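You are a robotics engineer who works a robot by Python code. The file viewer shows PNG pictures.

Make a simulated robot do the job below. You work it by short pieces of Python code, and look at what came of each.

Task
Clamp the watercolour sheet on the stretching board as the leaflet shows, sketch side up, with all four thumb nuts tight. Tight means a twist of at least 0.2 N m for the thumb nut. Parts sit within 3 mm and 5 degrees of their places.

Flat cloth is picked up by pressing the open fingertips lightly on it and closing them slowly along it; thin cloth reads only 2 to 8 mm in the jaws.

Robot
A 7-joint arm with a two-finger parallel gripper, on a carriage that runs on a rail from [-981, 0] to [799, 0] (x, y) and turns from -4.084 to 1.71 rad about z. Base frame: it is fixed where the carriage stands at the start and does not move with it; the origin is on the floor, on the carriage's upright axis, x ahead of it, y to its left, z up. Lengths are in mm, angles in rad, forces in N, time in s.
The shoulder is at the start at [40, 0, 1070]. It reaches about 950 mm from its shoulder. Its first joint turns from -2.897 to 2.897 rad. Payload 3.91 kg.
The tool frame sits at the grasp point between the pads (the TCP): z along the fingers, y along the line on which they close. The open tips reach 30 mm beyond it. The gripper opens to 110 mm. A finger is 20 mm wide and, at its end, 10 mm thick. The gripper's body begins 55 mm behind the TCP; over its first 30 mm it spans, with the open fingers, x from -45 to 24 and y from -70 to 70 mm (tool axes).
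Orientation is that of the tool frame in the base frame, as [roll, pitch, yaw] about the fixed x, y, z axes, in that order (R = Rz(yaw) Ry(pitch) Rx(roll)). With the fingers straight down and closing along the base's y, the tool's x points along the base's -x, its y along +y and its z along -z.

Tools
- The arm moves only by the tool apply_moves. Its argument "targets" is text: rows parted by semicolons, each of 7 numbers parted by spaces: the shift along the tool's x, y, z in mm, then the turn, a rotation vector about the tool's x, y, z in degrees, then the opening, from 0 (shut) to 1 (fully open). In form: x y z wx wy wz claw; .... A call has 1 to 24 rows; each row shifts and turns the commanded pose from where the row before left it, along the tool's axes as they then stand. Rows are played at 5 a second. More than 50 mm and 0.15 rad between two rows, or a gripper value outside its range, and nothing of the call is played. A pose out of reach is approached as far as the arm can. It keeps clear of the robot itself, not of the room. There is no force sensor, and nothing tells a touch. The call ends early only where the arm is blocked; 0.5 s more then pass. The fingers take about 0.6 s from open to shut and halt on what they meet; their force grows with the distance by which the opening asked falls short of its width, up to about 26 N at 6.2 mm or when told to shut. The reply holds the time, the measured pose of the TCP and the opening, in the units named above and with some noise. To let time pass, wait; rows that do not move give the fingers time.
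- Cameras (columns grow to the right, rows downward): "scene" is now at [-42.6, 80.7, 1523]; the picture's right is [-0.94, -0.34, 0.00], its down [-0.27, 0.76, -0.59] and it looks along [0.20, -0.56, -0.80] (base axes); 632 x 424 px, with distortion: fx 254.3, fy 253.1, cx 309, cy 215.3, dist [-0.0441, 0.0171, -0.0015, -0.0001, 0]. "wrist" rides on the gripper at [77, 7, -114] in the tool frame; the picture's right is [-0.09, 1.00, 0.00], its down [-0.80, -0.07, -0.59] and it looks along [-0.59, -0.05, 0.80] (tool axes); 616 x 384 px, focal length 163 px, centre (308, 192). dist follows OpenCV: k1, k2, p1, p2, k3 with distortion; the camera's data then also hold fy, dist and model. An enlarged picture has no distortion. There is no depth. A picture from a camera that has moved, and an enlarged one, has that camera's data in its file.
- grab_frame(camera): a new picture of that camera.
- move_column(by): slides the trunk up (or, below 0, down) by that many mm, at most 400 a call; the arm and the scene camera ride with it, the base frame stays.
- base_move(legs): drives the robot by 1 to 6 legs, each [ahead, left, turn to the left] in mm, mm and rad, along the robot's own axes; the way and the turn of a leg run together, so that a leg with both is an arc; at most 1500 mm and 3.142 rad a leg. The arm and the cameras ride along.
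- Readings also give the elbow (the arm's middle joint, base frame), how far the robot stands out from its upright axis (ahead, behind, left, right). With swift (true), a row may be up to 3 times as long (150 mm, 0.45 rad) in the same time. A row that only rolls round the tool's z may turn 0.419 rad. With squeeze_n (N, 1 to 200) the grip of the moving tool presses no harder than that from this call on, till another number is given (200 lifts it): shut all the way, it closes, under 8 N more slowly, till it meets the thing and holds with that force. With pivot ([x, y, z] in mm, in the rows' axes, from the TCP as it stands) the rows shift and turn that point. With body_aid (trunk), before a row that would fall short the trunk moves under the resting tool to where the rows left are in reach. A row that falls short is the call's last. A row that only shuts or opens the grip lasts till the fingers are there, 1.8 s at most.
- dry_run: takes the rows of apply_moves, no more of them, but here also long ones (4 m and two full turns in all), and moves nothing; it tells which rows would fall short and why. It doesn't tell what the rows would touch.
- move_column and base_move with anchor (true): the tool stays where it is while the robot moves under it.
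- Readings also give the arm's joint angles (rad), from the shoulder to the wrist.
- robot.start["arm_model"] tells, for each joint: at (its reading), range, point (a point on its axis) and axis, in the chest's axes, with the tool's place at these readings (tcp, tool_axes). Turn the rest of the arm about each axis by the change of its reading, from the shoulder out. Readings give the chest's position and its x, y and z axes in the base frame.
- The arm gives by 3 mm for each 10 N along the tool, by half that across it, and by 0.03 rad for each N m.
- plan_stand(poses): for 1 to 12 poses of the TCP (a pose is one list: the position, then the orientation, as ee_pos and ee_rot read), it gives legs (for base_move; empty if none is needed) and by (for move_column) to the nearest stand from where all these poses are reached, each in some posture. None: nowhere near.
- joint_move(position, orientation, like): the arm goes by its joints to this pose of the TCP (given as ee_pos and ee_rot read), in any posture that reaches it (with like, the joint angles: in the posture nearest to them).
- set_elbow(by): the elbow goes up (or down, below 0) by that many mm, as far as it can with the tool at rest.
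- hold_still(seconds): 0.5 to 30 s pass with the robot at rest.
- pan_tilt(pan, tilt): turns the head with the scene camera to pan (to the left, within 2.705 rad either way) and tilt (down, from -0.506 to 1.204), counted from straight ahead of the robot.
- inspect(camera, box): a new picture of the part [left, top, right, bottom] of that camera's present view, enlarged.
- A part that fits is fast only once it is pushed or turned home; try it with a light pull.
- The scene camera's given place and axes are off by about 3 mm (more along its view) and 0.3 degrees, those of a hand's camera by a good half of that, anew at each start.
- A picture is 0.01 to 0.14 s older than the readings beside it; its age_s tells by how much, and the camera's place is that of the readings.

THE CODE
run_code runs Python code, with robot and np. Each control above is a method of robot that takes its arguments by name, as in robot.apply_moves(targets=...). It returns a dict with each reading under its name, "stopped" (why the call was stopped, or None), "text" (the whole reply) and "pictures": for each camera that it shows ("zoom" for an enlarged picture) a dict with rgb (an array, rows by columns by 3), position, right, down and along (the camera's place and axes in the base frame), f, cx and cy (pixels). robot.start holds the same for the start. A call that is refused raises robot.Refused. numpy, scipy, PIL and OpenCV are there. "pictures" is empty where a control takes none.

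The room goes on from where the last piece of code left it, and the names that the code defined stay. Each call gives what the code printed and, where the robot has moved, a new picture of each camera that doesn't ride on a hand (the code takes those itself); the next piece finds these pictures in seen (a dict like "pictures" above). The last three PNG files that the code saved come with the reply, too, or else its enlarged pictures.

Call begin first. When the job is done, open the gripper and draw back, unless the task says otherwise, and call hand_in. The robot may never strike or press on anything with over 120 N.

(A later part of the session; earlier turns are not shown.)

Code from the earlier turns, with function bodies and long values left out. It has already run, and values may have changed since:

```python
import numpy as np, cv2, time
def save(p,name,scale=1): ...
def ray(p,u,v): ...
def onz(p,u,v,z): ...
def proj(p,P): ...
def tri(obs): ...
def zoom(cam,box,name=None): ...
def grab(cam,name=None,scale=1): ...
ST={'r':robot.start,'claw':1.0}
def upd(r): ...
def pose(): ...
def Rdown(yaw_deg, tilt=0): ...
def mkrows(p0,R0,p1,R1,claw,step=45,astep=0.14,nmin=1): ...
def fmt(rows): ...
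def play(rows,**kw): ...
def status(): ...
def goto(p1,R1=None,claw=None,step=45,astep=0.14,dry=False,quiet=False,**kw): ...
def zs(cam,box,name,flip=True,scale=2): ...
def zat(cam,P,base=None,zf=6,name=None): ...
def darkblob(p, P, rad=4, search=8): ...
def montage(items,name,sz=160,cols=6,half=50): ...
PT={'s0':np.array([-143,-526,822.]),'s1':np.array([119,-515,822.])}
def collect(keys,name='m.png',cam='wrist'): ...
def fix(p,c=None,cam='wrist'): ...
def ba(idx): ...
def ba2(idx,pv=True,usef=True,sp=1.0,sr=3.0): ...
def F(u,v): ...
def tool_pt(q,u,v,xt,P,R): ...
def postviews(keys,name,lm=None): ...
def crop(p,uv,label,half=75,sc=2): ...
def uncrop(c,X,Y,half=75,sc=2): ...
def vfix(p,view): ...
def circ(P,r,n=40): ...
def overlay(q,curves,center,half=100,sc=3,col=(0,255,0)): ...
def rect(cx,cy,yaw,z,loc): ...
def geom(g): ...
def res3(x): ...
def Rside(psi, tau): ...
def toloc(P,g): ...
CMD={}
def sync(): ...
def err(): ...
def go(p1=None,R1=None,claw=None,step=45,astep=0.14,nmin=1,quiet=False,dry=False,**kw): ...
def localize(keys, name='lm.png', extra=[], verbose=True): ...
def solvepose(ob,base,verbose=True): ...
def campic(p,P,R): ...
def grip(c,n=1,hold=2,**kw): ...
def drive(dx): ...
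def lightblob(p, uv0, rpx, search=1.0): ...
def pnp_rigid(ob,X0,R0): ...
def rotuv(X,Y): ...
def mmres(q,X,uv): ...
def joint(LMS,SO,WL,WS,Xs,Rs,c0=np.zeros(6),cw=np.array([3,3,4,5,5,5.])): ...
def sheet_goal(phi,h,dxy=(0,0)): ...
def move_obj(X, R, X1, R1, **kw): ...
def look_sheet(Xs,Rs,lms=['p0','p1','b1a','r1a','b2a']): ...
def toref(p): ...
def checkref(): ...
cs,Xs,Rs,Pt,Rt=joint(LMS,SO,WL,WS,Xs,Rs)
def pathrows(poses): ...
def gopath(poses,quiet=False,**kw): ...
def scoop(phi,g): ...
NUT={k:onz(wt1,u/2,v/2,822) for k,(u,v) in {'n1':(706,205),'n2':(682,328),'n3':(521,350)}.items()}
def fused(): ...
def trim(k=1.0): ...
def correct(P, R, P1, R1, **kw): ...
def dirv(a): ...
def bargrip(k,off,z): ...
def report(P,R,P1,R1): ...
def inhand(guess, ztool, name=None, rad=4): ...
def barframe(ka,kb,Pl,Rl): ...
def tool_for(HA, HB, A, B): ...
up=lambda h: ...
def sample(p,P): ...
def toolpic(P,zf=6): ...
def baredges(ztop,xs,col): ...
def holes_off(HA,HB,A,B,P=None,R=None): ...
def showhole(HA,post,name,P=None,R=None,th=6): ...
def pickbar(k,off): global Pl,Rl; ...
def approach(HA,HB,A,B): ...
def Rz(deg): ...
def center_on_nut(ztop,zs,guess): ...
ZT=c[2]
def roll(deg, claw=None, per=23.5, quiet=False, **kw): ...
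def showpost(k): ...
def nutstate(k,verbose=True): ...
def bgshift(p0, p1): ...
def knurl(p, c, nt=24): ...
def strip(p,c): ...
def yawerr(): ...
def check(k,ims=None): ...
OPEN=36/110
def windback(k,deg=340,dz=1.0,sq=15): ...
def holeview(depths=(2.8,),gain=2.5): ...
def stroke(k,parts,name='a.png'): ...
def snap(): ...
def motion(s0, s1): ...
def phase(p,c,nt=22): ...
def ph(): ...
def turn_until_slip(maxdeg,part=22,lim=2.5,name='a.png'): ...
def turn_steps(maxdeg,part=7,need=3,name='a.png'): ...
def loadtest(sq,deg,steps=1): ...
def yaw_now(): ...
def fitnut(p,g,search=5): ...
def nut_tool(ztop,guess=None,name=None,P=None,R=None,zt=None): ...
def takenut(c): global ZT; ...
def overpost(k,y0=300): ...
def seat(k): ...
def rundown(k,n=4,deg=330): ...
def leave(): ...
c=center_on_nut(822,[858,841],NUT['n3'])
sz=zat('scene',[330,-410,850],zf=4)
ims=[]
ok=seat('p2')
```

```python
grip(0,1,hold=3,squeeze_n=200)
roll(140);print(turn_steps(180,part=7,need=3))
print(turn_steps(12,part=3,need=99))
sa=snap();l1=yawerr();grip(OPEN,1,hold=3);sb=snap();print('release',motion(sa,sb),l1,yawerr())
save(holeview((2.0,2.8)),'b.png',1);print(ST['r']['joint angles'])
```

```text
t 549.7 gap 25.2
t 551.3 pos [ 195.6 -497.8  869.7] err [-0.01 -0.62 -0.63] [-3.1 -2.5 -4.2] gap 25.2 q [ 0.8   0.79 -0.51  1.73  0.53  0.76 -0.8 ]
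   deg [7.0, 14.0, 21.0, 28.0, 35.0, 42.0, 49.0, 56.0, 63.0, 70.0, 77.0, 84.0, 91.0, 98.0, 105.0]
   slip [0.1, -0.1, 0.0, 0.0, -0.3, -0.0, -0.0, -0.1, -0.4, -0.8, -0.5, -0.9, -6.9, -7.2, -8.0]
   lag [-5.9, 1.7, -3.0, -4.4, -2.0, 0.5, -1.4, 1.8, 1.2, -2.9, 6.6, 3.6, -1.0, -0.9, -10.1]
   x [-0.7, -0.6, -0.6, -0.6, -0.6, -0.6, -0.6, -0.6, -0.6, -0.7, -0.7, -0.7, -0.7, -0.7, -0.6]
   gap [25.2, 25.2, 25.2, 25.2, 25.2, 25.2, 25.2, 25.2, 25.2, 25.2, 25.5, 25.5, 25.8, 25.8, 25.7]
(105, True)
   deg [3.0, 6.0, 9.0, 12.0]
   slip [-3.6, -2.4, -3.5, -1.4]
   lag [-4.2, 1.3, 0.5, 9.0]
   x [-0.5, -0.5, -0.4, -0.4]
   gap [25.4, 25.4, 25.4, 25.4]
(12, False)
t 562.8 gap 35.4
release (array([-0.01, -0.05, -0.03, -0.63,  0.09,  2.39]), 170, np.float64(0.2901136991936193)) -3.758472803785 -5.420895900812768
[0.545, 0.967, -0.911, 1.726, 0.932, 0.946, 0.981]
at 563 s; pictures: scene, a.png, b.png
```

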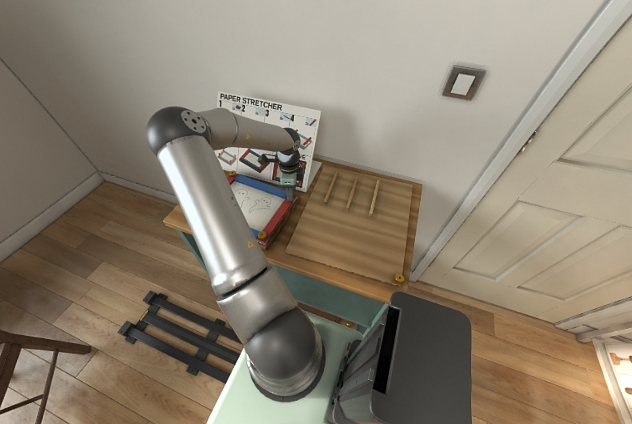

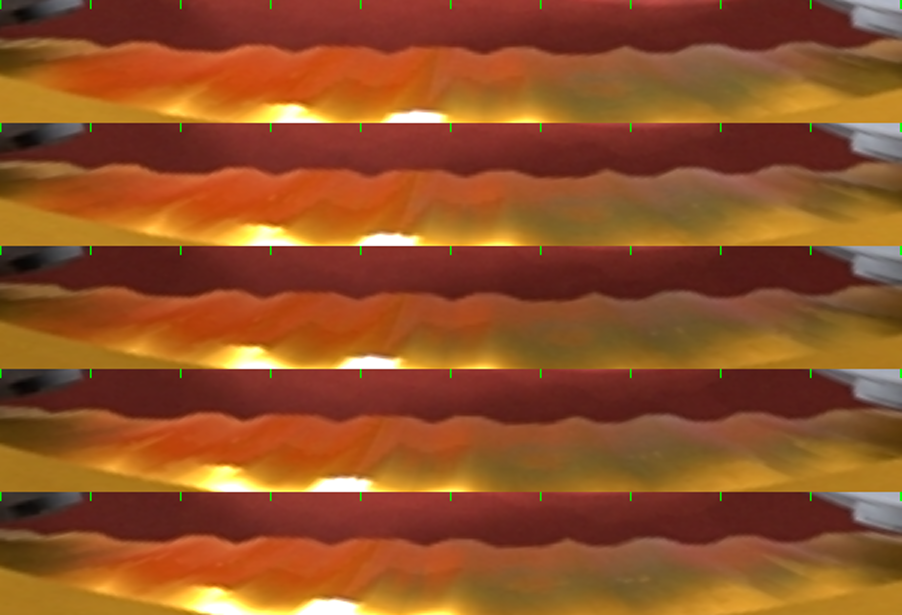

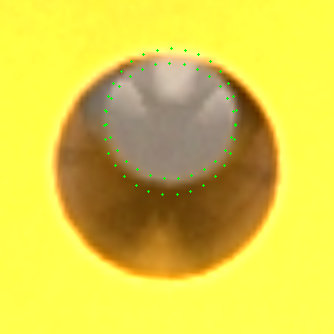

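```python
grip(29/110,1,hold=1);grip(0,1,hold=4,squeeze_n=200)
print(turn_steps(45,part=3,need=99))
l1=yawerr();grip(OPEN,1,hold=3);print(l1,yawerr())
save(holeview((2.0,2.8)),'b.png',1);print(ST['r']['joint angles'])
```

```text
t 564.1 gap 29.5
t 565.5 gap 25.7
   deg [3.0, 6.0, 9.0, 12.0, 15.0, 18.0, 21.0, 24.0, 27.0, 30.0, 33.0, 36.0, 39.0, 42.0, 45.0]
   slip [-1.4, -3.9, -3.4, -2.9, -3.0, -2.5, -3.8, -2.6, -4.0, -1.8, -3.2, -2.4, -2.8, -3.0, -1.9]
   lag [7.1, 2.4, -2.1, 0.9, 0.5, -0.6, -2.6, -2.8, -2.1, 4.4, 4.3, 5.2, 1.4, -3.9, 1.5]
   x [-0.6, -0.4, -0.9, -0.3, -0.1, -0.1, -0.1, 0.0, 0.0, -0.1, -0.5, -0.6, -0.5, -0.5, -0.5]
   gap [25.6, 26.1, 25.7, 25.7, 25.7, 25.8, 25.8, 25.5, 25.8, 25.6, 25.6, 25.6, 25.9, 26.0, 25.9]
(45, False)
t 574.1 gap 35.8
1.52462255815418 -8.394309774695959
[0.473, 1.059, -1.049, 1.726, 1.072, 1.042, 1.693]
at 574 s; pictures: scene, a.png, b.png
```

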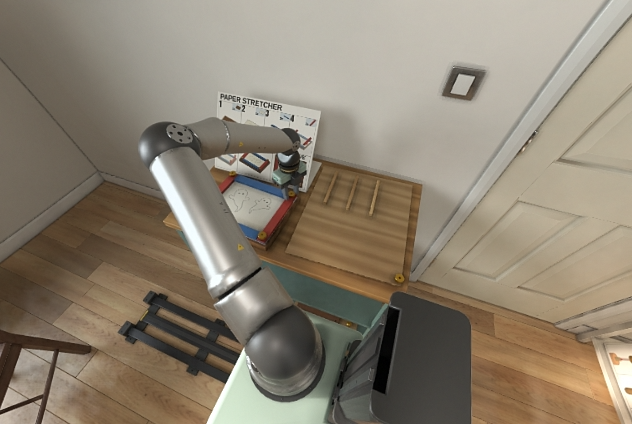

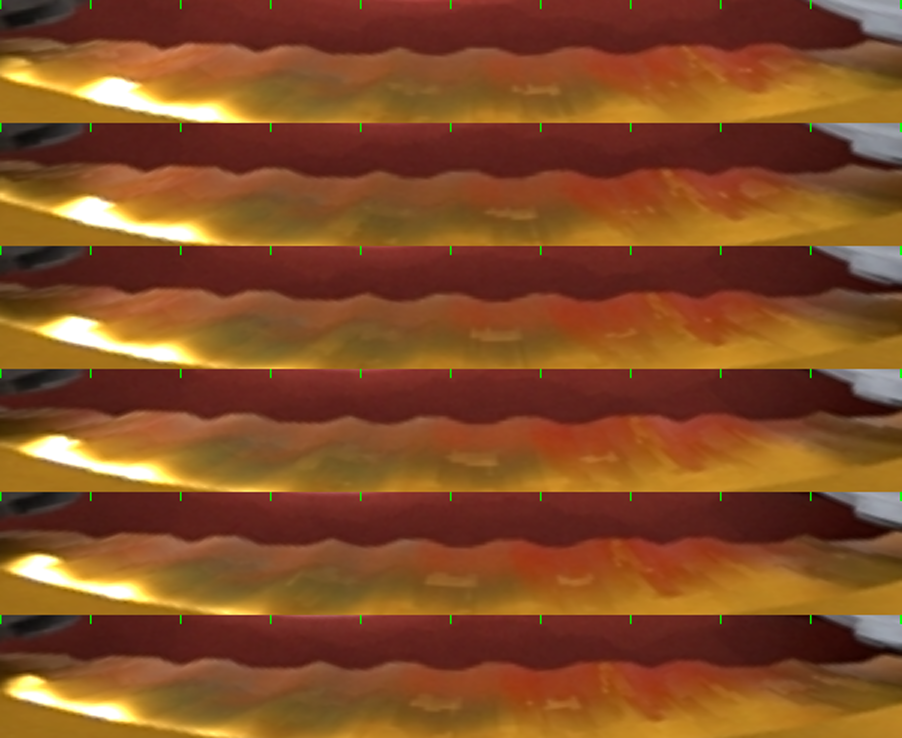

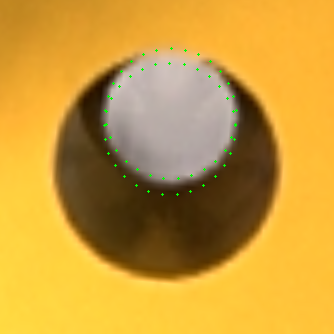

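```python
leave()
go([350,-400,940],Rdown(120),quiet=True)
go([470,-335,900],Rdown(85.4,-55))
P,R=fused();base=campic(grab('wrist'),P,R);p=campic(zat('wrist',PT['p1']+[0,10,-14],base,zf=5),P,R)
save(p['rgb'][::-1,::-1].copy(),'a.png',2);save(base['rgb'][::-1,::-1].copy(),'b.png',2)
```

```text
t 582.4 pos [ 471.6 -337.   902.3] err [ 1.6 -2.   2.3] [-1.9  2.2 -5.5] gap 35.8 q [-0.49  1.39 -1.27  1.77  0.61  0.47  1.03]
at 582 s; pictures: scene, a.png, b.png
```

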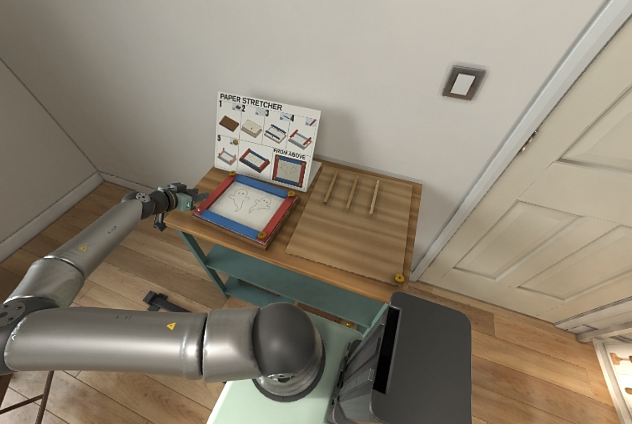

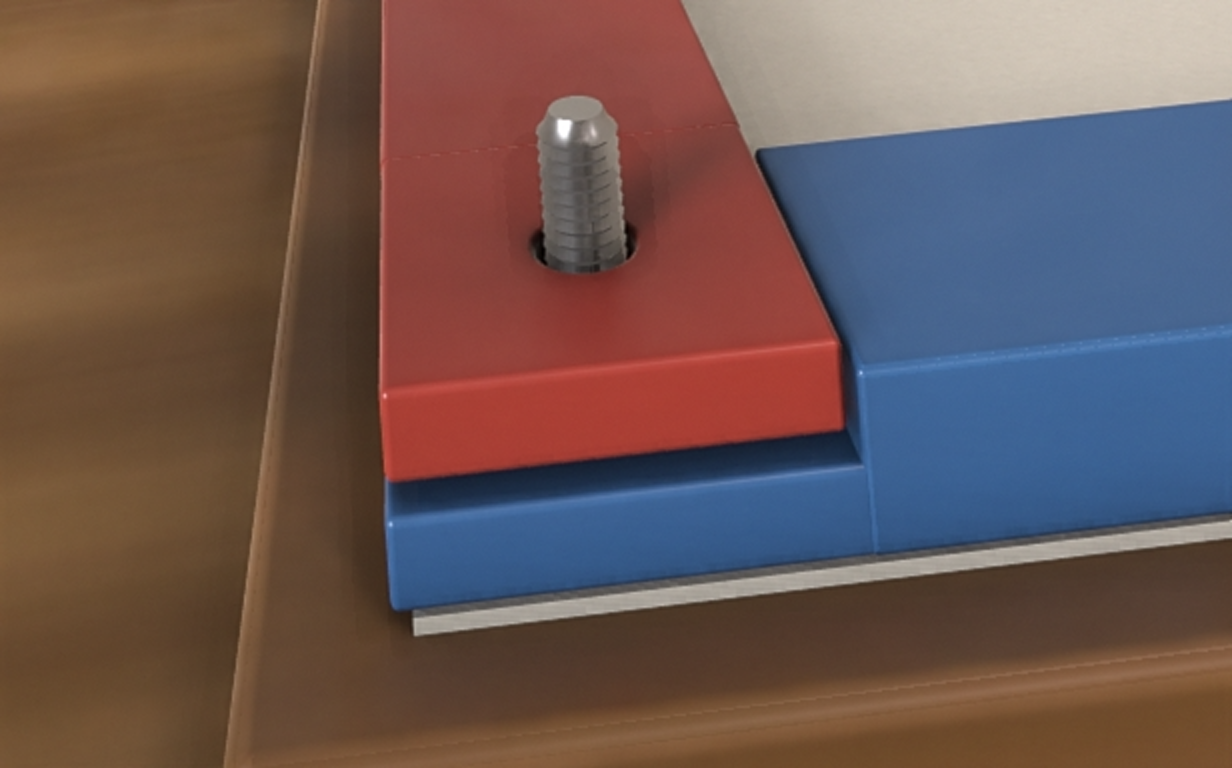

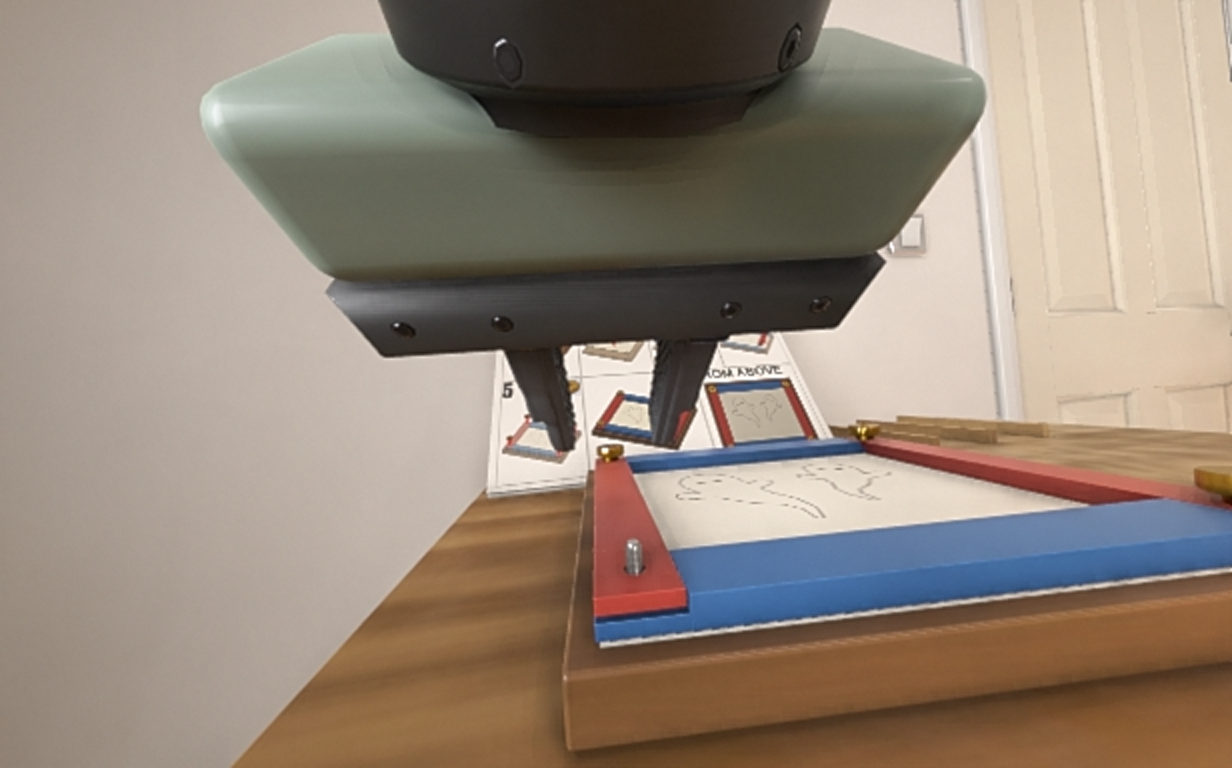

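```python
go([420,-360,950],Rdown(120));go([200,-400,950],Rdown(180))
go([-100,-380,940],Rdown(180),claw=42/110);trim(0.7)
go([NUT['n0'][0],NUT['n0'][1],890],Rdown(180))
P,R=fused();g=R.T@(NUT['n0']-P);p=toolpic(g);save(overlay(p,[circ(g,3.3),circ(g,12.7,80)],g,130,2),'a.png')
w=grab('wrist','b.png',1)
```

```text
t 585.3 pos [ 420.8 -361.1  950.1] err [ 0.8 -1.1  0.1] [ 0.8 -1.4 -9.4] gap 35.8 q [ 0.24  0.74 -0.66  1.6   0.52  0.98 -0.02]
t 587.4 pos [ 200.2 -399.8  949.2] err [ 0.2  0.2 -0.8] [-1.6 -8.  -6.6] gap 35.8 q [ 0.69  0.45 -0.47  2.02  0.31  0.73 -1.35]
t 589.3 pos [-101.  -377.7  939.5] err [-1.   2.3 -0.5] [-4.6  0.  -6.6] gap 41.9 q [ 1.29  0.36 -0.57  2.23  0.34  0.62 -2.11]
t 590.7 pos [-228.4 -317.7  889.7] err [ 0.6  1.3 -0.3] [-0.6 -1.  -0.6] gap 41.9 q [ 1.74  0.47 -0.48  2.26  0.45  0.5  -2.58]
at 591 s; pictures: scene, a.png, b.png
```

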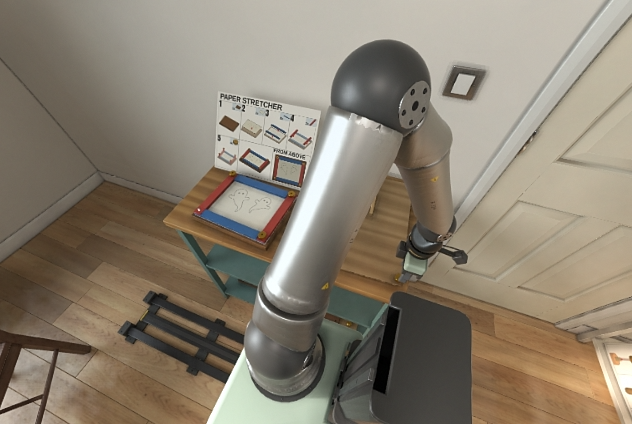

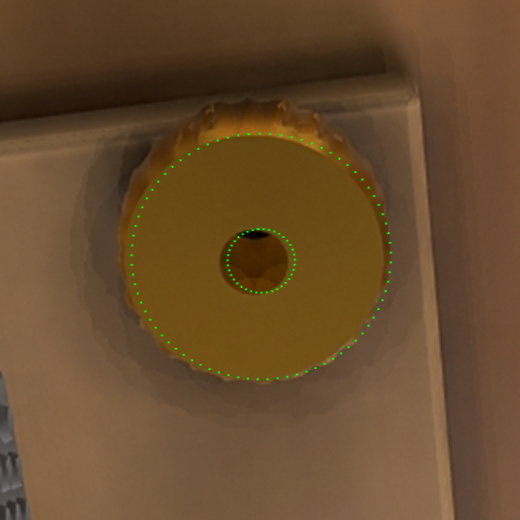

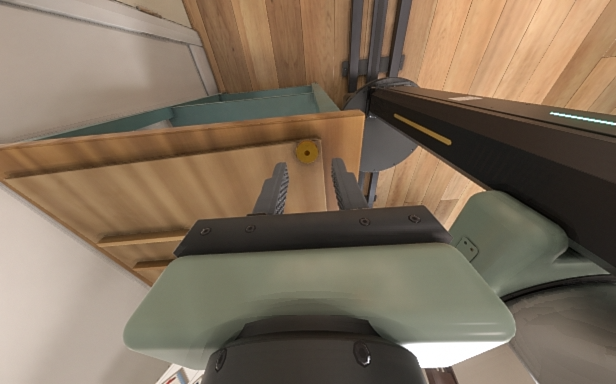

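```python
c=center_on_nut(822,[858,841],NUT['n0'])
takenut(c)
go([0,-400,935],Rdown(180),quiet=True);go([300,-380,935],Rdown(180),quiet=True)
overpost('p1',305)
```

```text
nut in tool [ 1.04 -2.4  67.51] world [-228.91 -319.74  822.  ]
t 592.1 pos [-230.4 -321.3  858.3] err [-0.36  0.09 -0.19] [-0.6  1.  -2.6] gap 41.9 q [ 1.81  0.55 -0.41  2.25  0.51  0.43 -2.63]
  nut in tool [-1.92  1.05 37.32] world [-228.79 -320.61  822.  ]
t 593.2 pos [-227.4 -319.7  840.3] err [0.73 0.66 0.13] [ 0.6 -1.  -2.6] gap 41.9 q [ 1.84  0.59 -0.36  2.25  0.55  0.38 -2.66]
  nut in tool [ 1.46 -0.4  18.58] world [-228.7  -319.65  822.  ] tilt [-0.4   0.55]
t 594.4 gap 30.1
t 596.2 gap 25.8
held [ 1.34  0.1  18.58]
t 604.2 pos [ 471.7 -320.   918.7] err [ 1.16 -1.08  1.66] [-0.6  1.  -2.6] gap 25.8 q [ 0.3   0.76 -0.41  1.55  0.36  0.9  -0.84]
t 607.4 pos [ 471.5 -318.7  915.7] err [ 0.96  0.22 -1.34] [ 5.6  0.7 -1.1] gap 25.8 q [ 0.67  0.73  0.13  1.55 -0.11  0.86 -2.69]
at 607 s; pictures: scene, b.png, a.png
```

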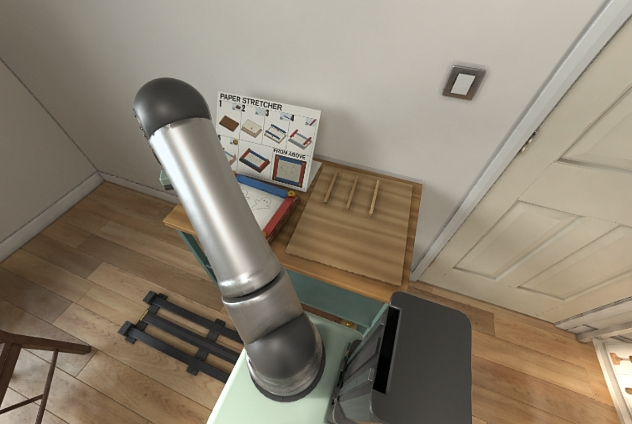

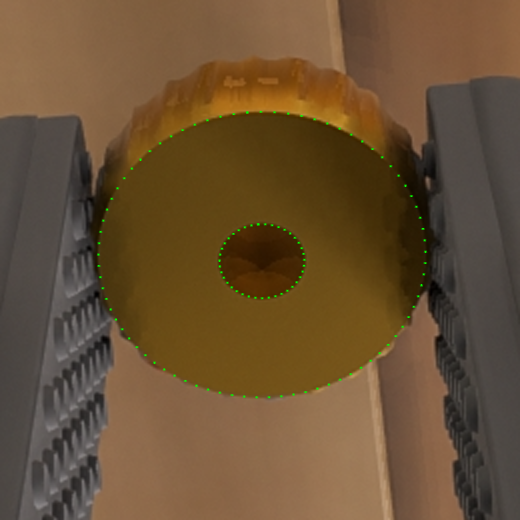

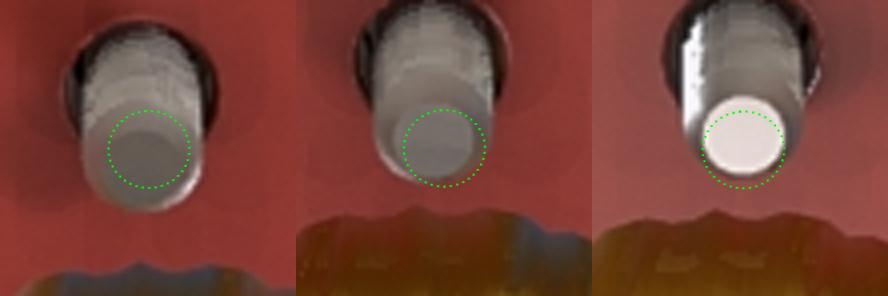

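```python
PT['p1']=PT['p1']+[0.3,-0.3,0]
ok=seat('p1');save(holeview((7,)),'b.png',1)
```

```text
nut bottom - tip [ 1.28 -0.9  35.03] in tool [1.4  0.11] z err -0.96 tilt [0.4 4.4]
   nut bottom - tip [ 0.29  0.47 11.33] in tool [1.41 0.11] z err 0.37 tilt [1.4 5.1]
   nut bottom - tip [0.16 0.04 2.28] in tool [1.4  0.11] z err -0.35 tilt [0.2 4.6]
   nut bottom - tip [0.21 0.06 2.51] in tool [1.4  0.11] z err 0.34 tilt [0.6 4.4]
   nut bottom - tip [-0.02  0.23 -2.12] in tool [1.4  0.11] z err 0.23 tilt [-0.2  5.1]
   nut bottom - tip [-0.24  0.39 -4.98] in tool [1.4  0.11] z err 0.37 tilt [0.1 4.4]
   nut bottom - tip [ 0.89 -0.79 -6.25] in tool [1.34 0.13] z err 0.09 tilt [0.7 3.6]
     [0.08 1.71]
   nut bottom - tip [ 0.35  0.64 -7.7 ] in tool [1.24 0.11] z err -0.36 tilt [0.3 4.9]
     [-0.34  2.08]
   nut bottom - tip [ 0.37  0.68 -7.73] in tool [1.21 0.11] z err 0.62 tilt [0.5 4.6]
     [-1.49  0.13]
   nut bottom - tip [ 0.35  0.67 -7.69] in tool [1.21 0.11] z err 1.66 tilt [0.7 4.5]
     [0.03 0.01]
at 613 s; pictures: scene, b.png
```

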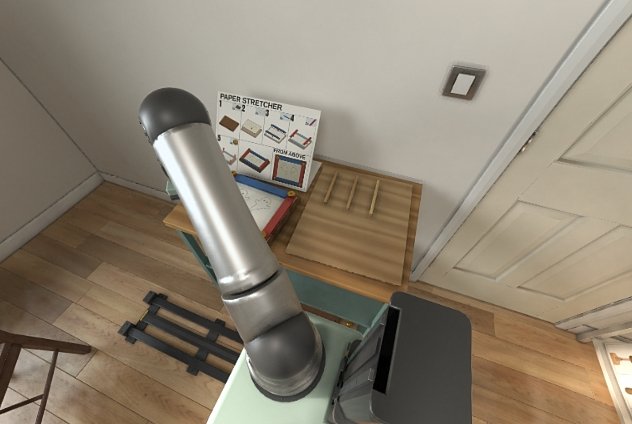

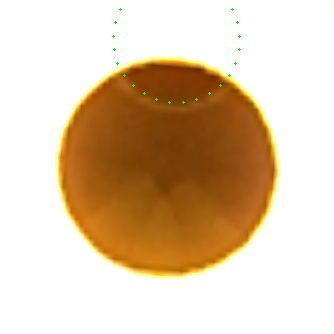

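```python
go(CMD['p']+up(1.5),quiet=True);grip(OPEN,1,hold=2)
c,p=nut_tool(0,zt=ZT);print(c)
go(CMD['p']+CMD['R']@np.r_[c[:2],0]+up(0.6),quiet=True);ZT=19.2
print(nut_tool(0,zt=ZT)[0])
grip(29/110,1,hold=1);grip(0,1,hold=4,squeeze_n=15);go(CMD['p']-up(1.0),quiet=True);check('p1')
rundown('p1',2);check('p1')
```

```text
t 614.4 gap 36.3
[ 1.21  0.07 18.58]
[ 0.19 -0.07 19.2 ]
t 616.2 gap 29.1
t 617.6 gap 26.2
   yaw -55 lag -3.5 nut-tip [-0.11 -0.24 -7.67] in tool [-0.05  0.07] z err 1.2 gap 26.2 q7 -2.677
   yaw -25 lag 2.6 nut-tip [-0.05 -0.09 -8.63] in tool [0.13 0.08] z err 0.2 gap 25.6 q7 2.295
t 622.7 gap 35.9
  free nut in tool [array([ 0.84, -0.68]), array([-0.99,  1.6 ]), array([-0.12, -1.08])] mean world [1.22 0.52 0.  ]
t 628.6 gap 28.4
t 630.0 gap 25.6
   yaw -25 lag -6.3 nut-tip [ -0.39   0.12 -10.49] in tool [-0.32  0.07] z err -1.3 gap 25.6 q7 2.295
t 634.6 gap 35.6
  free nut in tool [array([ 0.07, -0.46]), array([0.49, 0.16]), array([-0.62, -0.4 ])] mean world [-0.02  0.52  0.  ]
t 640.9 gap 28.7
t 642.3 gap 25.7
   yaw -55 lag -4.2 nut-tip [ -1.1    0.74 -10.83] in tool [-0.77  0.06] z err -0.7 gap 25.7 q7 -2.707
at 642 s; pictures: scene, a.png
```

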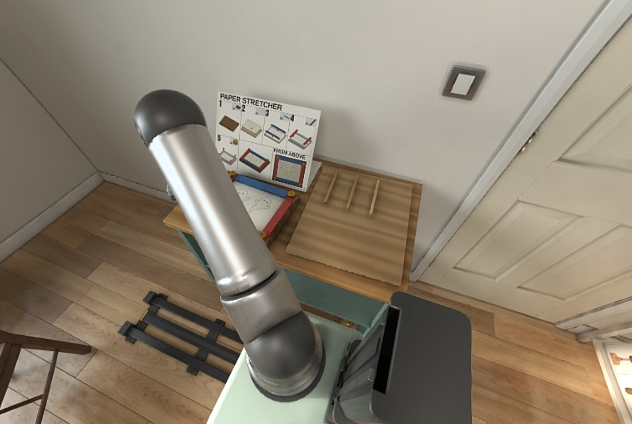

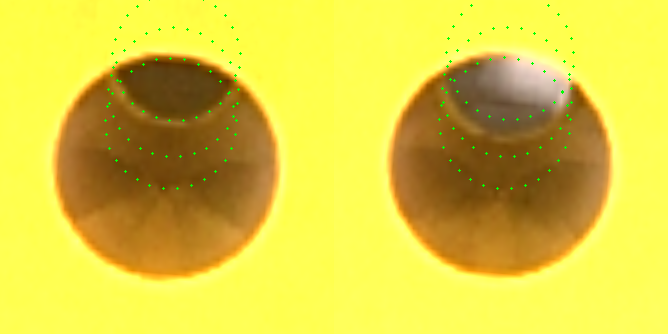

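```python
def regrip(deg,dz,sq):
    grip(OPEN,1,hold=2);im=holeview((2.3,4));obs=[]
    for d in (0,-deg/2,-deg/2):
        if d: roll(d,quiet=True)
        c,p=nut_tool(0,zt=ZT);obs.append((CMD['R']@np.r_[c[:2],0],c[:2]))
    off=np.mean([o[0] for o in obs],0);print('  free nut in tool',[o[1] for o in obs])
    go(CMD['p']+off*[0.5,0.5,0]-up(dz),quiet=True)
    grip(29/110,1,hold=1);grip(0,1,hold=4,squeeze_n=sq);return im
done=turn_until_slip(330,22,4.0)
im=regrip(done,0.3,200);save(im,'b.png');check('p1')
```

```text
22: dphase 0.1 amp 0.16 lag -5.1 [-0.79  0.05] 25.7
  44: dphase 0.0 amp 0.15 lag -6.5 [-0.85  0.05] 25.7
  66: dphase 0.0 amp 0.15 lag 0.0 [-0.85  0.06] 25.7
  88: dphase -0.1 amp 0.15 lag -4.8 [-0.81  0.05] 25.7
  110: dphase -0.4 amp 0.15 lag -7.0 [-0.83  0.07] 25.7
  132: dphase -0.1 amp 0.15 lag -2.7 [-0.82  0.07] 25.7
  154: dphase -0.1 amp 0.15 lag -8.2 [-0.77  0.09] 25.7
  176: dphase -0.2 amp 0.15 lag -5.5 [-0.75  0.11] 25.7
  198: dphase 0.1 amp 0.15 lag -4.7 [-0.71  0.08] 25.7
  220: dphase -0.1 amp 0.15 lag -0.7 [-0.66  0.06] 25.7
  242: dphase -0.2 amp 0.15 lag -6.1 [-0.67  0.07] 25.7
  264: dphase -0.0 amp 0.15 lag -7.3 [-0.66  0.08] 25.7
  286: dphase -0.0 amp 0.15 lag -1.2 [-0.65  0.09] 25.7
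  308: dphase -0.1 amp 0.15 lag -0.9 [-0.65  0.09] 25.7
  330: dphase 0.0 amp 0.15 lag -2.7 [-0.66  0.1 ] 25.7
t 655.0 gap 35.6
  free nut in tool [array([-0.59,  0.19]), array([0.48, 0.57]), array([-0.25,  0.51])]
t 660.1 gap 29.2
t 661.5 gap 25.3
   yaw -55 lag -7.6 nut-tip [  0.54   0.41 -10.51] in tool [-0.44  0.12] z err -0.0 gap 25.3 q7 -2.704
at 662 s; pictures: scene, a.png, b.png
```

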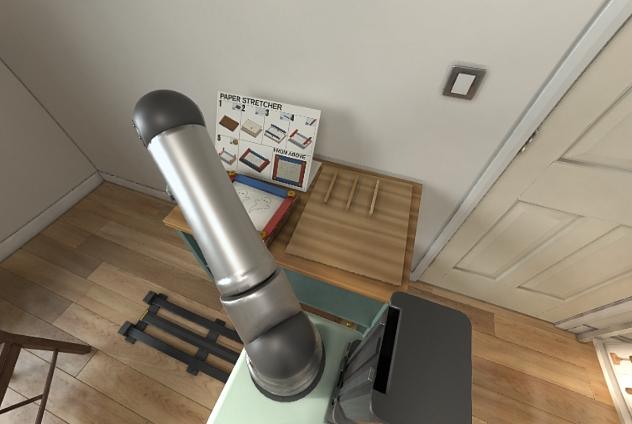

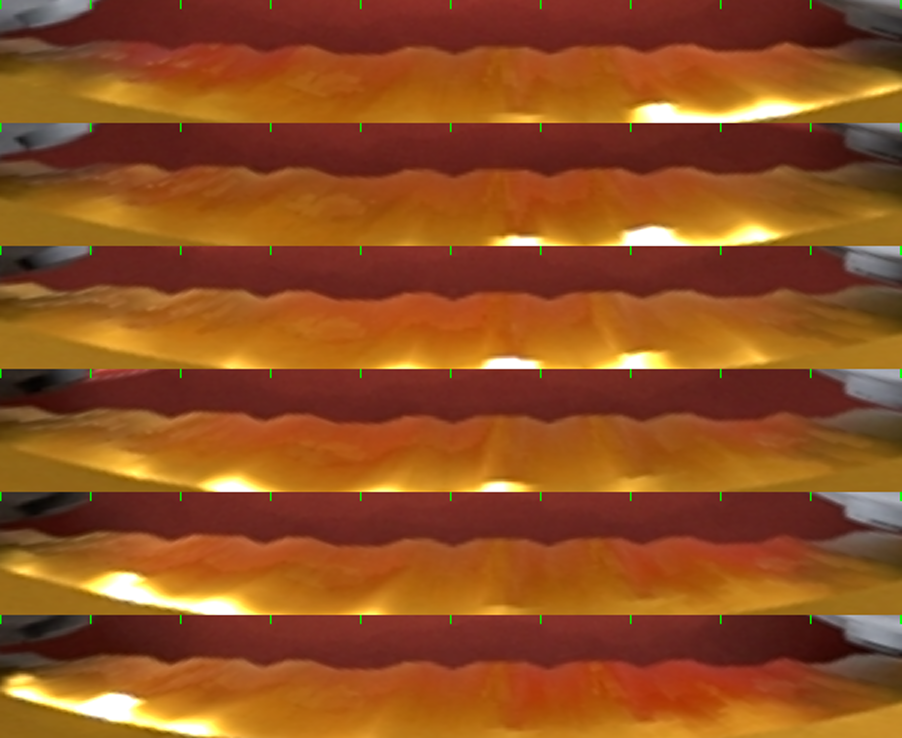

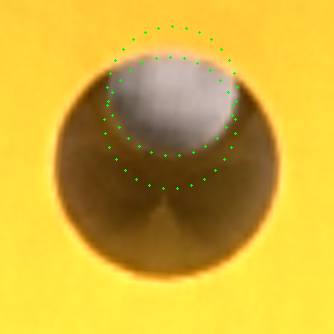

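```python
done=turn_until_slip(330,22,4.0)
im=regrip(done,0.7,200);save(im,'b.png');check('p1')
```

```text
22: dphase 0.1 amp 0.13 lag -9.9 [-0.46  0.11] 25.3
  44: dphase 0.2 amp 0.11 lag -8.2 [-0.53  0.11] 25.3
  66: dphase 0.3 amp 0.10 lag -2.0 [-0.53  0.12] 25.3
  88: dphase -0.6 amp 0.12 lag -12.0 [-0.52  0.11] 25.3
  110: dphase -0.1 amp 0.13 lag -8.2 [-0.54  0.1 ] 25.3
  132: dphase -0.0 amp 0.13 lag -8.3 [-0.52  0.09] 25.3
  154: dphase -0.1 amp 0.13 lag -7.5 [-0.5   0.09] 25.3
  176: dphase -0.0 amp 0.13 lag -0.3 [-0.49  0.11] 25.3
  198: dphase 0.2 amp 0.13 lag -2.3 [-0.47  0.1 ] 25.3
  220: dphase -0.1 amp 0.13 lag -6.8 [-0.45  0.1 ] 25.3
  242: dphase -0.2 amp 0.14 lag -10.5 [-0.43  0.1 ] 25.3
  264: dphase -0.1 amp 0.14 lag -2.5 [-0.43  0.11] 25.3
  286: dphase -0.1 amp 0.14 lag -5.9 [-0.44  0.11] 25.3
  308: dphase -0.0 amp 0.14 lag -3.1 [-0.42  0.12] 25.3
  330: dphase -0.0 amp 0.14 lag -4.1 [-0.4   0.12] 25.3
t 672.7 gap 36.3
  free nut in tool [array([ 0.88, -0.47]), array([ 0.73, -0.33]), array([0.12, 1.03])]
t 678.0 gap 29.3
t 679.4 gap 25.2
   yaw -55 lag -4.1 nut-tip [ -0.82  -0.07 -10.9 ] in tool [0.04 0.1 ] z err 0.3 gap 25.2 q7 -2.716
at 679 s; pictures: scene, a.png, b.png
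```

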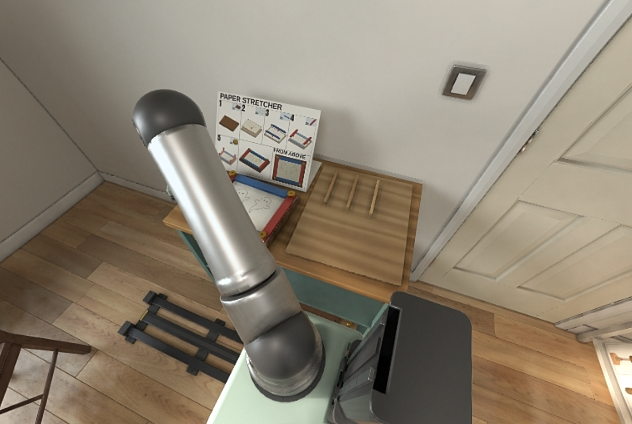

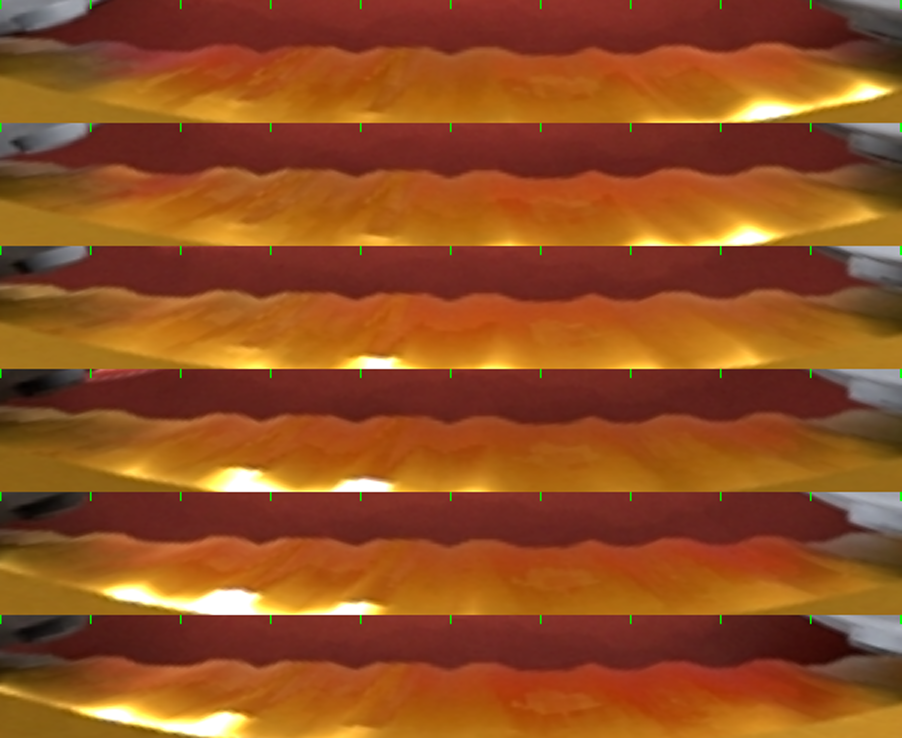

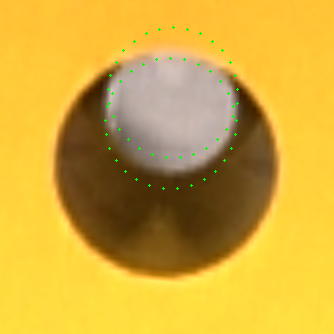

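```python
roll(120);done,ok=turn_steps(175,part=7,need=3);print(done,ok)
if 120+done<290: print(turn_steps(39,part=3,need=99))
l1=yawerr();grip(OPEN,1,hold=3);print(l1,yawerr())
save(holeview((2.0,2.8)),'b.png',1);print(ST['r']['joint angles'],yaw_now())
```

```text
t 681.0 pos [ 468.9 -319.9  871.1] err [-1.36 -0.83  0.6 ] [-0.2 -4.  -3.7] gap 25.2 q [ 0.28  0.85 -0.44  1.57  0.45  0.82 -0.99]
   deg [7.0, 14.0, 21.0, 28.0, 35.0, 42.0, 49.0, 56.0, 63.0, 70.0, 77.0, 84.0, 91.0, 98.0, 105.0, 112.0, 119.0, 126.0, 133.0, 140.0]
   slip [-0.0, -0.0, 0.0, -0.1, -0.3, -0.0, 0.0, -0.0, 0.1, -0.2, -0.3, -0.4, -0.4, -0.5, -0.5, -0.3, -1.0, -7.2, -7.6, -7.6]
   lag [1.2, -4.3, 0.9, -3.5, -3.8, 2.4, 2.4, -1.0, -1.8, -0.6, 2.0, 0.4, 2.6, 2.2, 1.5, 1.5, 2.0, -1.4, -3.8, -1.4]
   x [-0.1, -0.1, -0.1, -0.1, -0.0, -0.0, -0.0, -0.0, -0.0, 0.0, -0.0, -0.1, 0.0, 0.0, 0.0, -0.0, -0.1, 0.0, -0.3, 0.8]
   gap [25.2, 25.2, 25.2, 25.2, 25.2, 25.2, 25.2, 25.2, 25.2, 25.2, 25.2, 25.2, 25.2, 25.2, 25.2, 25.2, 25.2, 26.1, 26.1, 25.6]
140 True
   deg [3.0, 6.0, 9.0, 12.0, 15.0, 18.0, 21.0, 24.0, 27.0, 30.0, 33.0, 36.0, 39.0]
   slip [-3.0, -2.2, -3.3, -1.8, -3.3, -2.3, -4.1, -1.7, -4.0, -2.1, -3.3, -4.4, -2.0]
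   lag [-1.8, 3.1, 1.9, 8.7, 2.1, 5.6, -1.4, 1.9, 2.4, -0.6, 1.9, -0.1, 6.7]
   x [0.6, 0.4, 0.0, 0.1, 0.6, 0.9, 0.2, 0.1, 0.1, 0.2, 0.1, -0.2, -0.2]
   gap [25.4, 25.4, 25.4, 25.7, 25.9, 26.0, 26.1, 26.1, 26.0, 26.0, 25.4, 25.7, 25.7]
(39, False)
t 698.5 gap 36.3
6.701195365601534 -6.157032287912307
[-0.045, 1.1, -1.014, 1.564, 1.028, 1.086, 1.792] 5.999999999999986
at 699 s; pictures: scene, a.png, b.png
```

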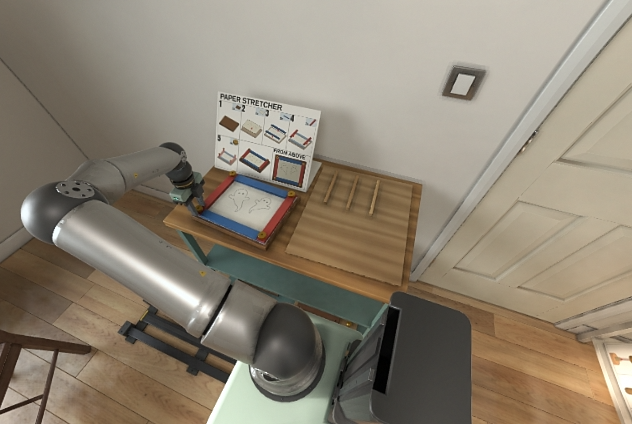

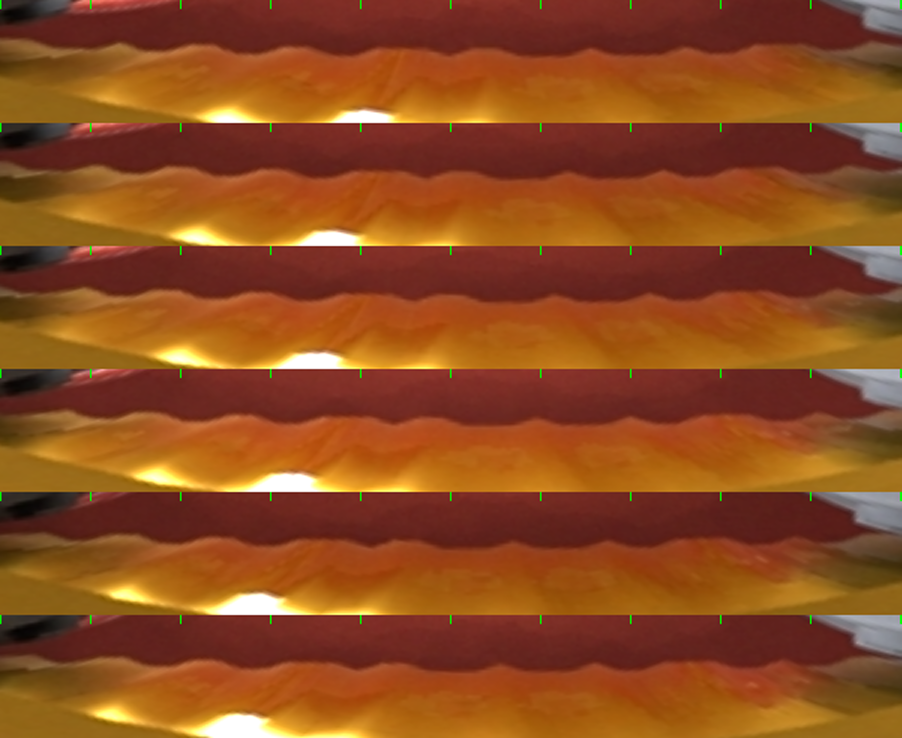

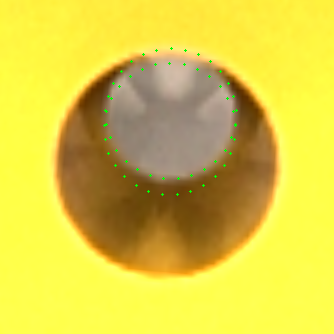

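```python
def recheck(k,yaw=150):
    global ZT
    N=PT[k]+up(2.6)
    go(np.r_[N[:2],925],Rdown(yaw),claw=40/110,quiet=True);trim(0.7)
    go(np.r_[N[:2],895],Rdown(yaw),quiet=True)
    c=center_on_nut(N[2],[880,N[2]+19.2],N);ZT=19.2
    if np.hypot(*c[:2])>0.8: go(CMD['p']+CMD['R']@np.r_[c[:2],0]*0.7,quiet=True)
    l0=yawerr()
    grip(29/110,1,hold=1);grip(0,1,hold=4,squeeze_n=200)
    turn_steps(39,part=3,need=99)
    l1=yawerr();grip(OPEN,1,hold=3);print('lag before',l0,'loaded',l1,'released',yawerr())
    im=holeview((2.0,2.8))
    go(CMD['p']+up(25),step=10,quiet=True);go(CMD['p']+up(35),quiet=True);return im
leave()
im3=recheck('p3');save(im3,'b.png')
```

```text
nut in tool [ 0.56 -0.15 44.07] world [ 453.72 -519.2   851.06]
t 705.1 pos [ 451.5 -518.5  879.4] err [-2.58 -0.49 -0.47] [ 4.8 -2.8 -3. ] gap 40.7 q [ 0.6   1.17 -0.57  0.93  0.57  1.18 -0.56]
  nut in tool [-1.68  0.86 27.96] world [ 454.21 -517.77  851.07]
t 705.8 pos [ 455.5 -519.4  870.3] err [-0.49 -1.32 -0.81] [ 4.8 -2.8 -3. ] gap 40.7 q [ 0.6   1.18 -0.56  0.91  0.57  1.18 -0.56]
  nut in tool [ 1.01  0.08 18.94] world [ 454.07 -518.18  851.06] tilt [2.12 3.46]
t 707.1 gap 29.3
t 708.5 gap 25.6
   deg [3.0, 6.0, 9.0, 12.0, 15.0, 18.0, 21.0, 24.0, 27.0, 30.0, 33.0, 36.0, 39.0]
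   slip [-2.7, -2.1, -3.9, -2.6, -2.9, -2.7, -2.9, -3.3, -2.5, -3.0, -4.2, -3.1, -3.3]
   lag [0.2, 8.1, 6.8, 7.4, 4.7, 5.4, 6.7, 1.3, 3.4, 6.8, -0.1, 4.4, 7.9]
   x [0.3, 0.4, 0.5, 0.5, 0.6, 0.7, 0.1, 0.2, 0.3, 0.3, 0.4, 0.5, 0.6]
   gap [25.3, 25.3, 25.3, 25.5, 25.8, 25.9, 26.2, 26.2, 26.2, 26.0, 25.5, 25.8, 25.6]
t 716.0 gap 36.2
lag before -2.5552221550170735 loaded 7.948546930402133 released -2.859534591574492
at 718 s; pictures: scene, a.png, b.png
```

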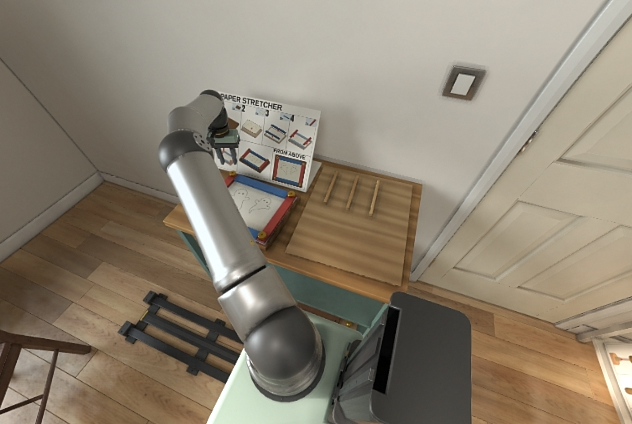

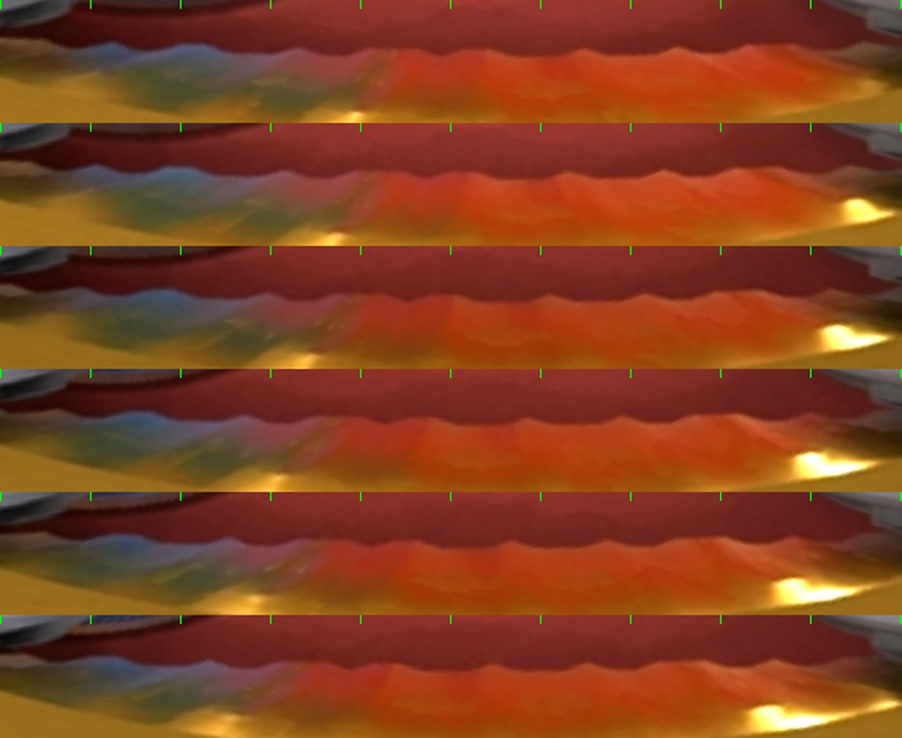

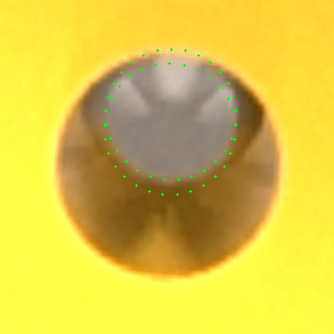

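```python
go([330,-480,930],Rdown(140),quiet=True)
im2=recheck('p2');im0=recheck('p0');save(np.hstack([im2,im0]),'b.png')
```

```text
nut in tool [-0.48  1.37 43.75] world [ 194.64 -496.14  851.06]
t 721.7 pos [ 195.2 -498.1  877.9] err [-1.28 -1.42 -2.29] [-3.6  0.9 -3. ] gap 40.3 q [ 0.76  0.79 -0.56  1.73  0.56  0.79 -1.07]
  nut in tool [ 0.4   0.15 27.73] world [ 195.15 -497.28  851.07]
t 722.4 pos [ 194.8 -497.8  872.1] err [-1.4  -1.42  0.44] [ 3.  4. -3.] gap 40.3 q [ 0.77  0.81 -0.56  1.72  0.56  0.79 -1.08]
  nut in tool [-0.18  0.16 21.71] world [ 194.88 -497.61  851.06] tilt [-4.48  4.38]
t 723.2 gap 29.5
t 724.6 gap 25.8
   deg [3.0, 6.0, 9.0, 12.0, 15.0, 18.0, 21.0, 24.0, 27.0, 30.0, 33.0, 36.0, 39.0]
   slip [-2.3, -2.8, -3.9, -2.5, -3.3, -2.0, -3.3, -2.5, -2.9, -1.9, -3.7, -3.3, -2.3]
   lag [5.1, 6.0, 2.7, 5.9, 6.9, 15.8, 7.7, 9.5, 3.3, 8.8, 9.0, 4.0, 5.9]
   x [0.7, 0.5, 0.5, 0.4, 0.5, 0.5, 0.6, 0.8, 0.8, 0.6, 0.7, 0.6, 0.3]
   gap [25.8, 25.7, 25.3, 25.3, 25.4, 25.5, 26.0, 26.0, 26.1, 26.0, 26.0, 25.9, 25.8]
t 732.1 gap 35.9
lag before -2.812643272893268 loaded 5.898402501728535 released -5.198815353415247
  nut in tool [-0.01  1.9  44.39] world [ 211.23 -297.57  851.06]
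t 736.9 pos [ 212.6 -297.3  879.3] err [ 0.48 -0.82 -0.24] [1.8 8.2 1. ] gap 39.7 q [ 0.41  0.5  -0.57  2.29  0.57  0.49 -0.93]
  nut in tool [ 0.83 -1.56 28.4 ] world [ 210.82 -297.69  851.07]
t 737.7 pos [ 211.4 -298.9  871.1] err [ 0.85 -1.5   0.75] [1.6 6.  1. ] gap 39.7 q [ 0.45  0.52 -0.54  2.29  0.6   0.47 -0.95]
  nut in tool [ 0.07  0.69 19.98] world [ 211.9  -297.41  851.06] tilt [-6.42  1.81]
t 738.4 gap 29.3
t 739.8 gap 25.4
   deg [3.0, 6.0, 9.0, 12.0, 15.0, 18.0, 21.0, 24.0, 27.0, 30.0, 33.0, 36.0, 39.0]
   slip [-1.2, -2.7, -3.0, -4.2, -1.6, -4.3, -2.9, -2.6, -4.3, -2.7, -3.0, -2.8, -2.3]
   lag [11.2, 10.6, 6.1, 1.7, 7.4, 0.9, 4.7, 4.4, -2.7, 7.0, 6.5, 11.2, 5.2]
   x [0.4, 0.5, 0.5, 0.5, 0.5, 0.6, 0.6, 0.5, 0.4, 0.1, -0.0, -0.6, -0.1]
   gap [25.6, 25.8, 25.9, 25.9, 26.0, 26.0, 26.0, 25.9, 25.5, 25.5, 25.5, 25.5, 25.8]
t 747.5 gap 35.6
lag before 1.5588311120729759 loaded 5.201011705038676 released -4.365323565694508
at 749 s; pictures: scene, a.png, b.png
```

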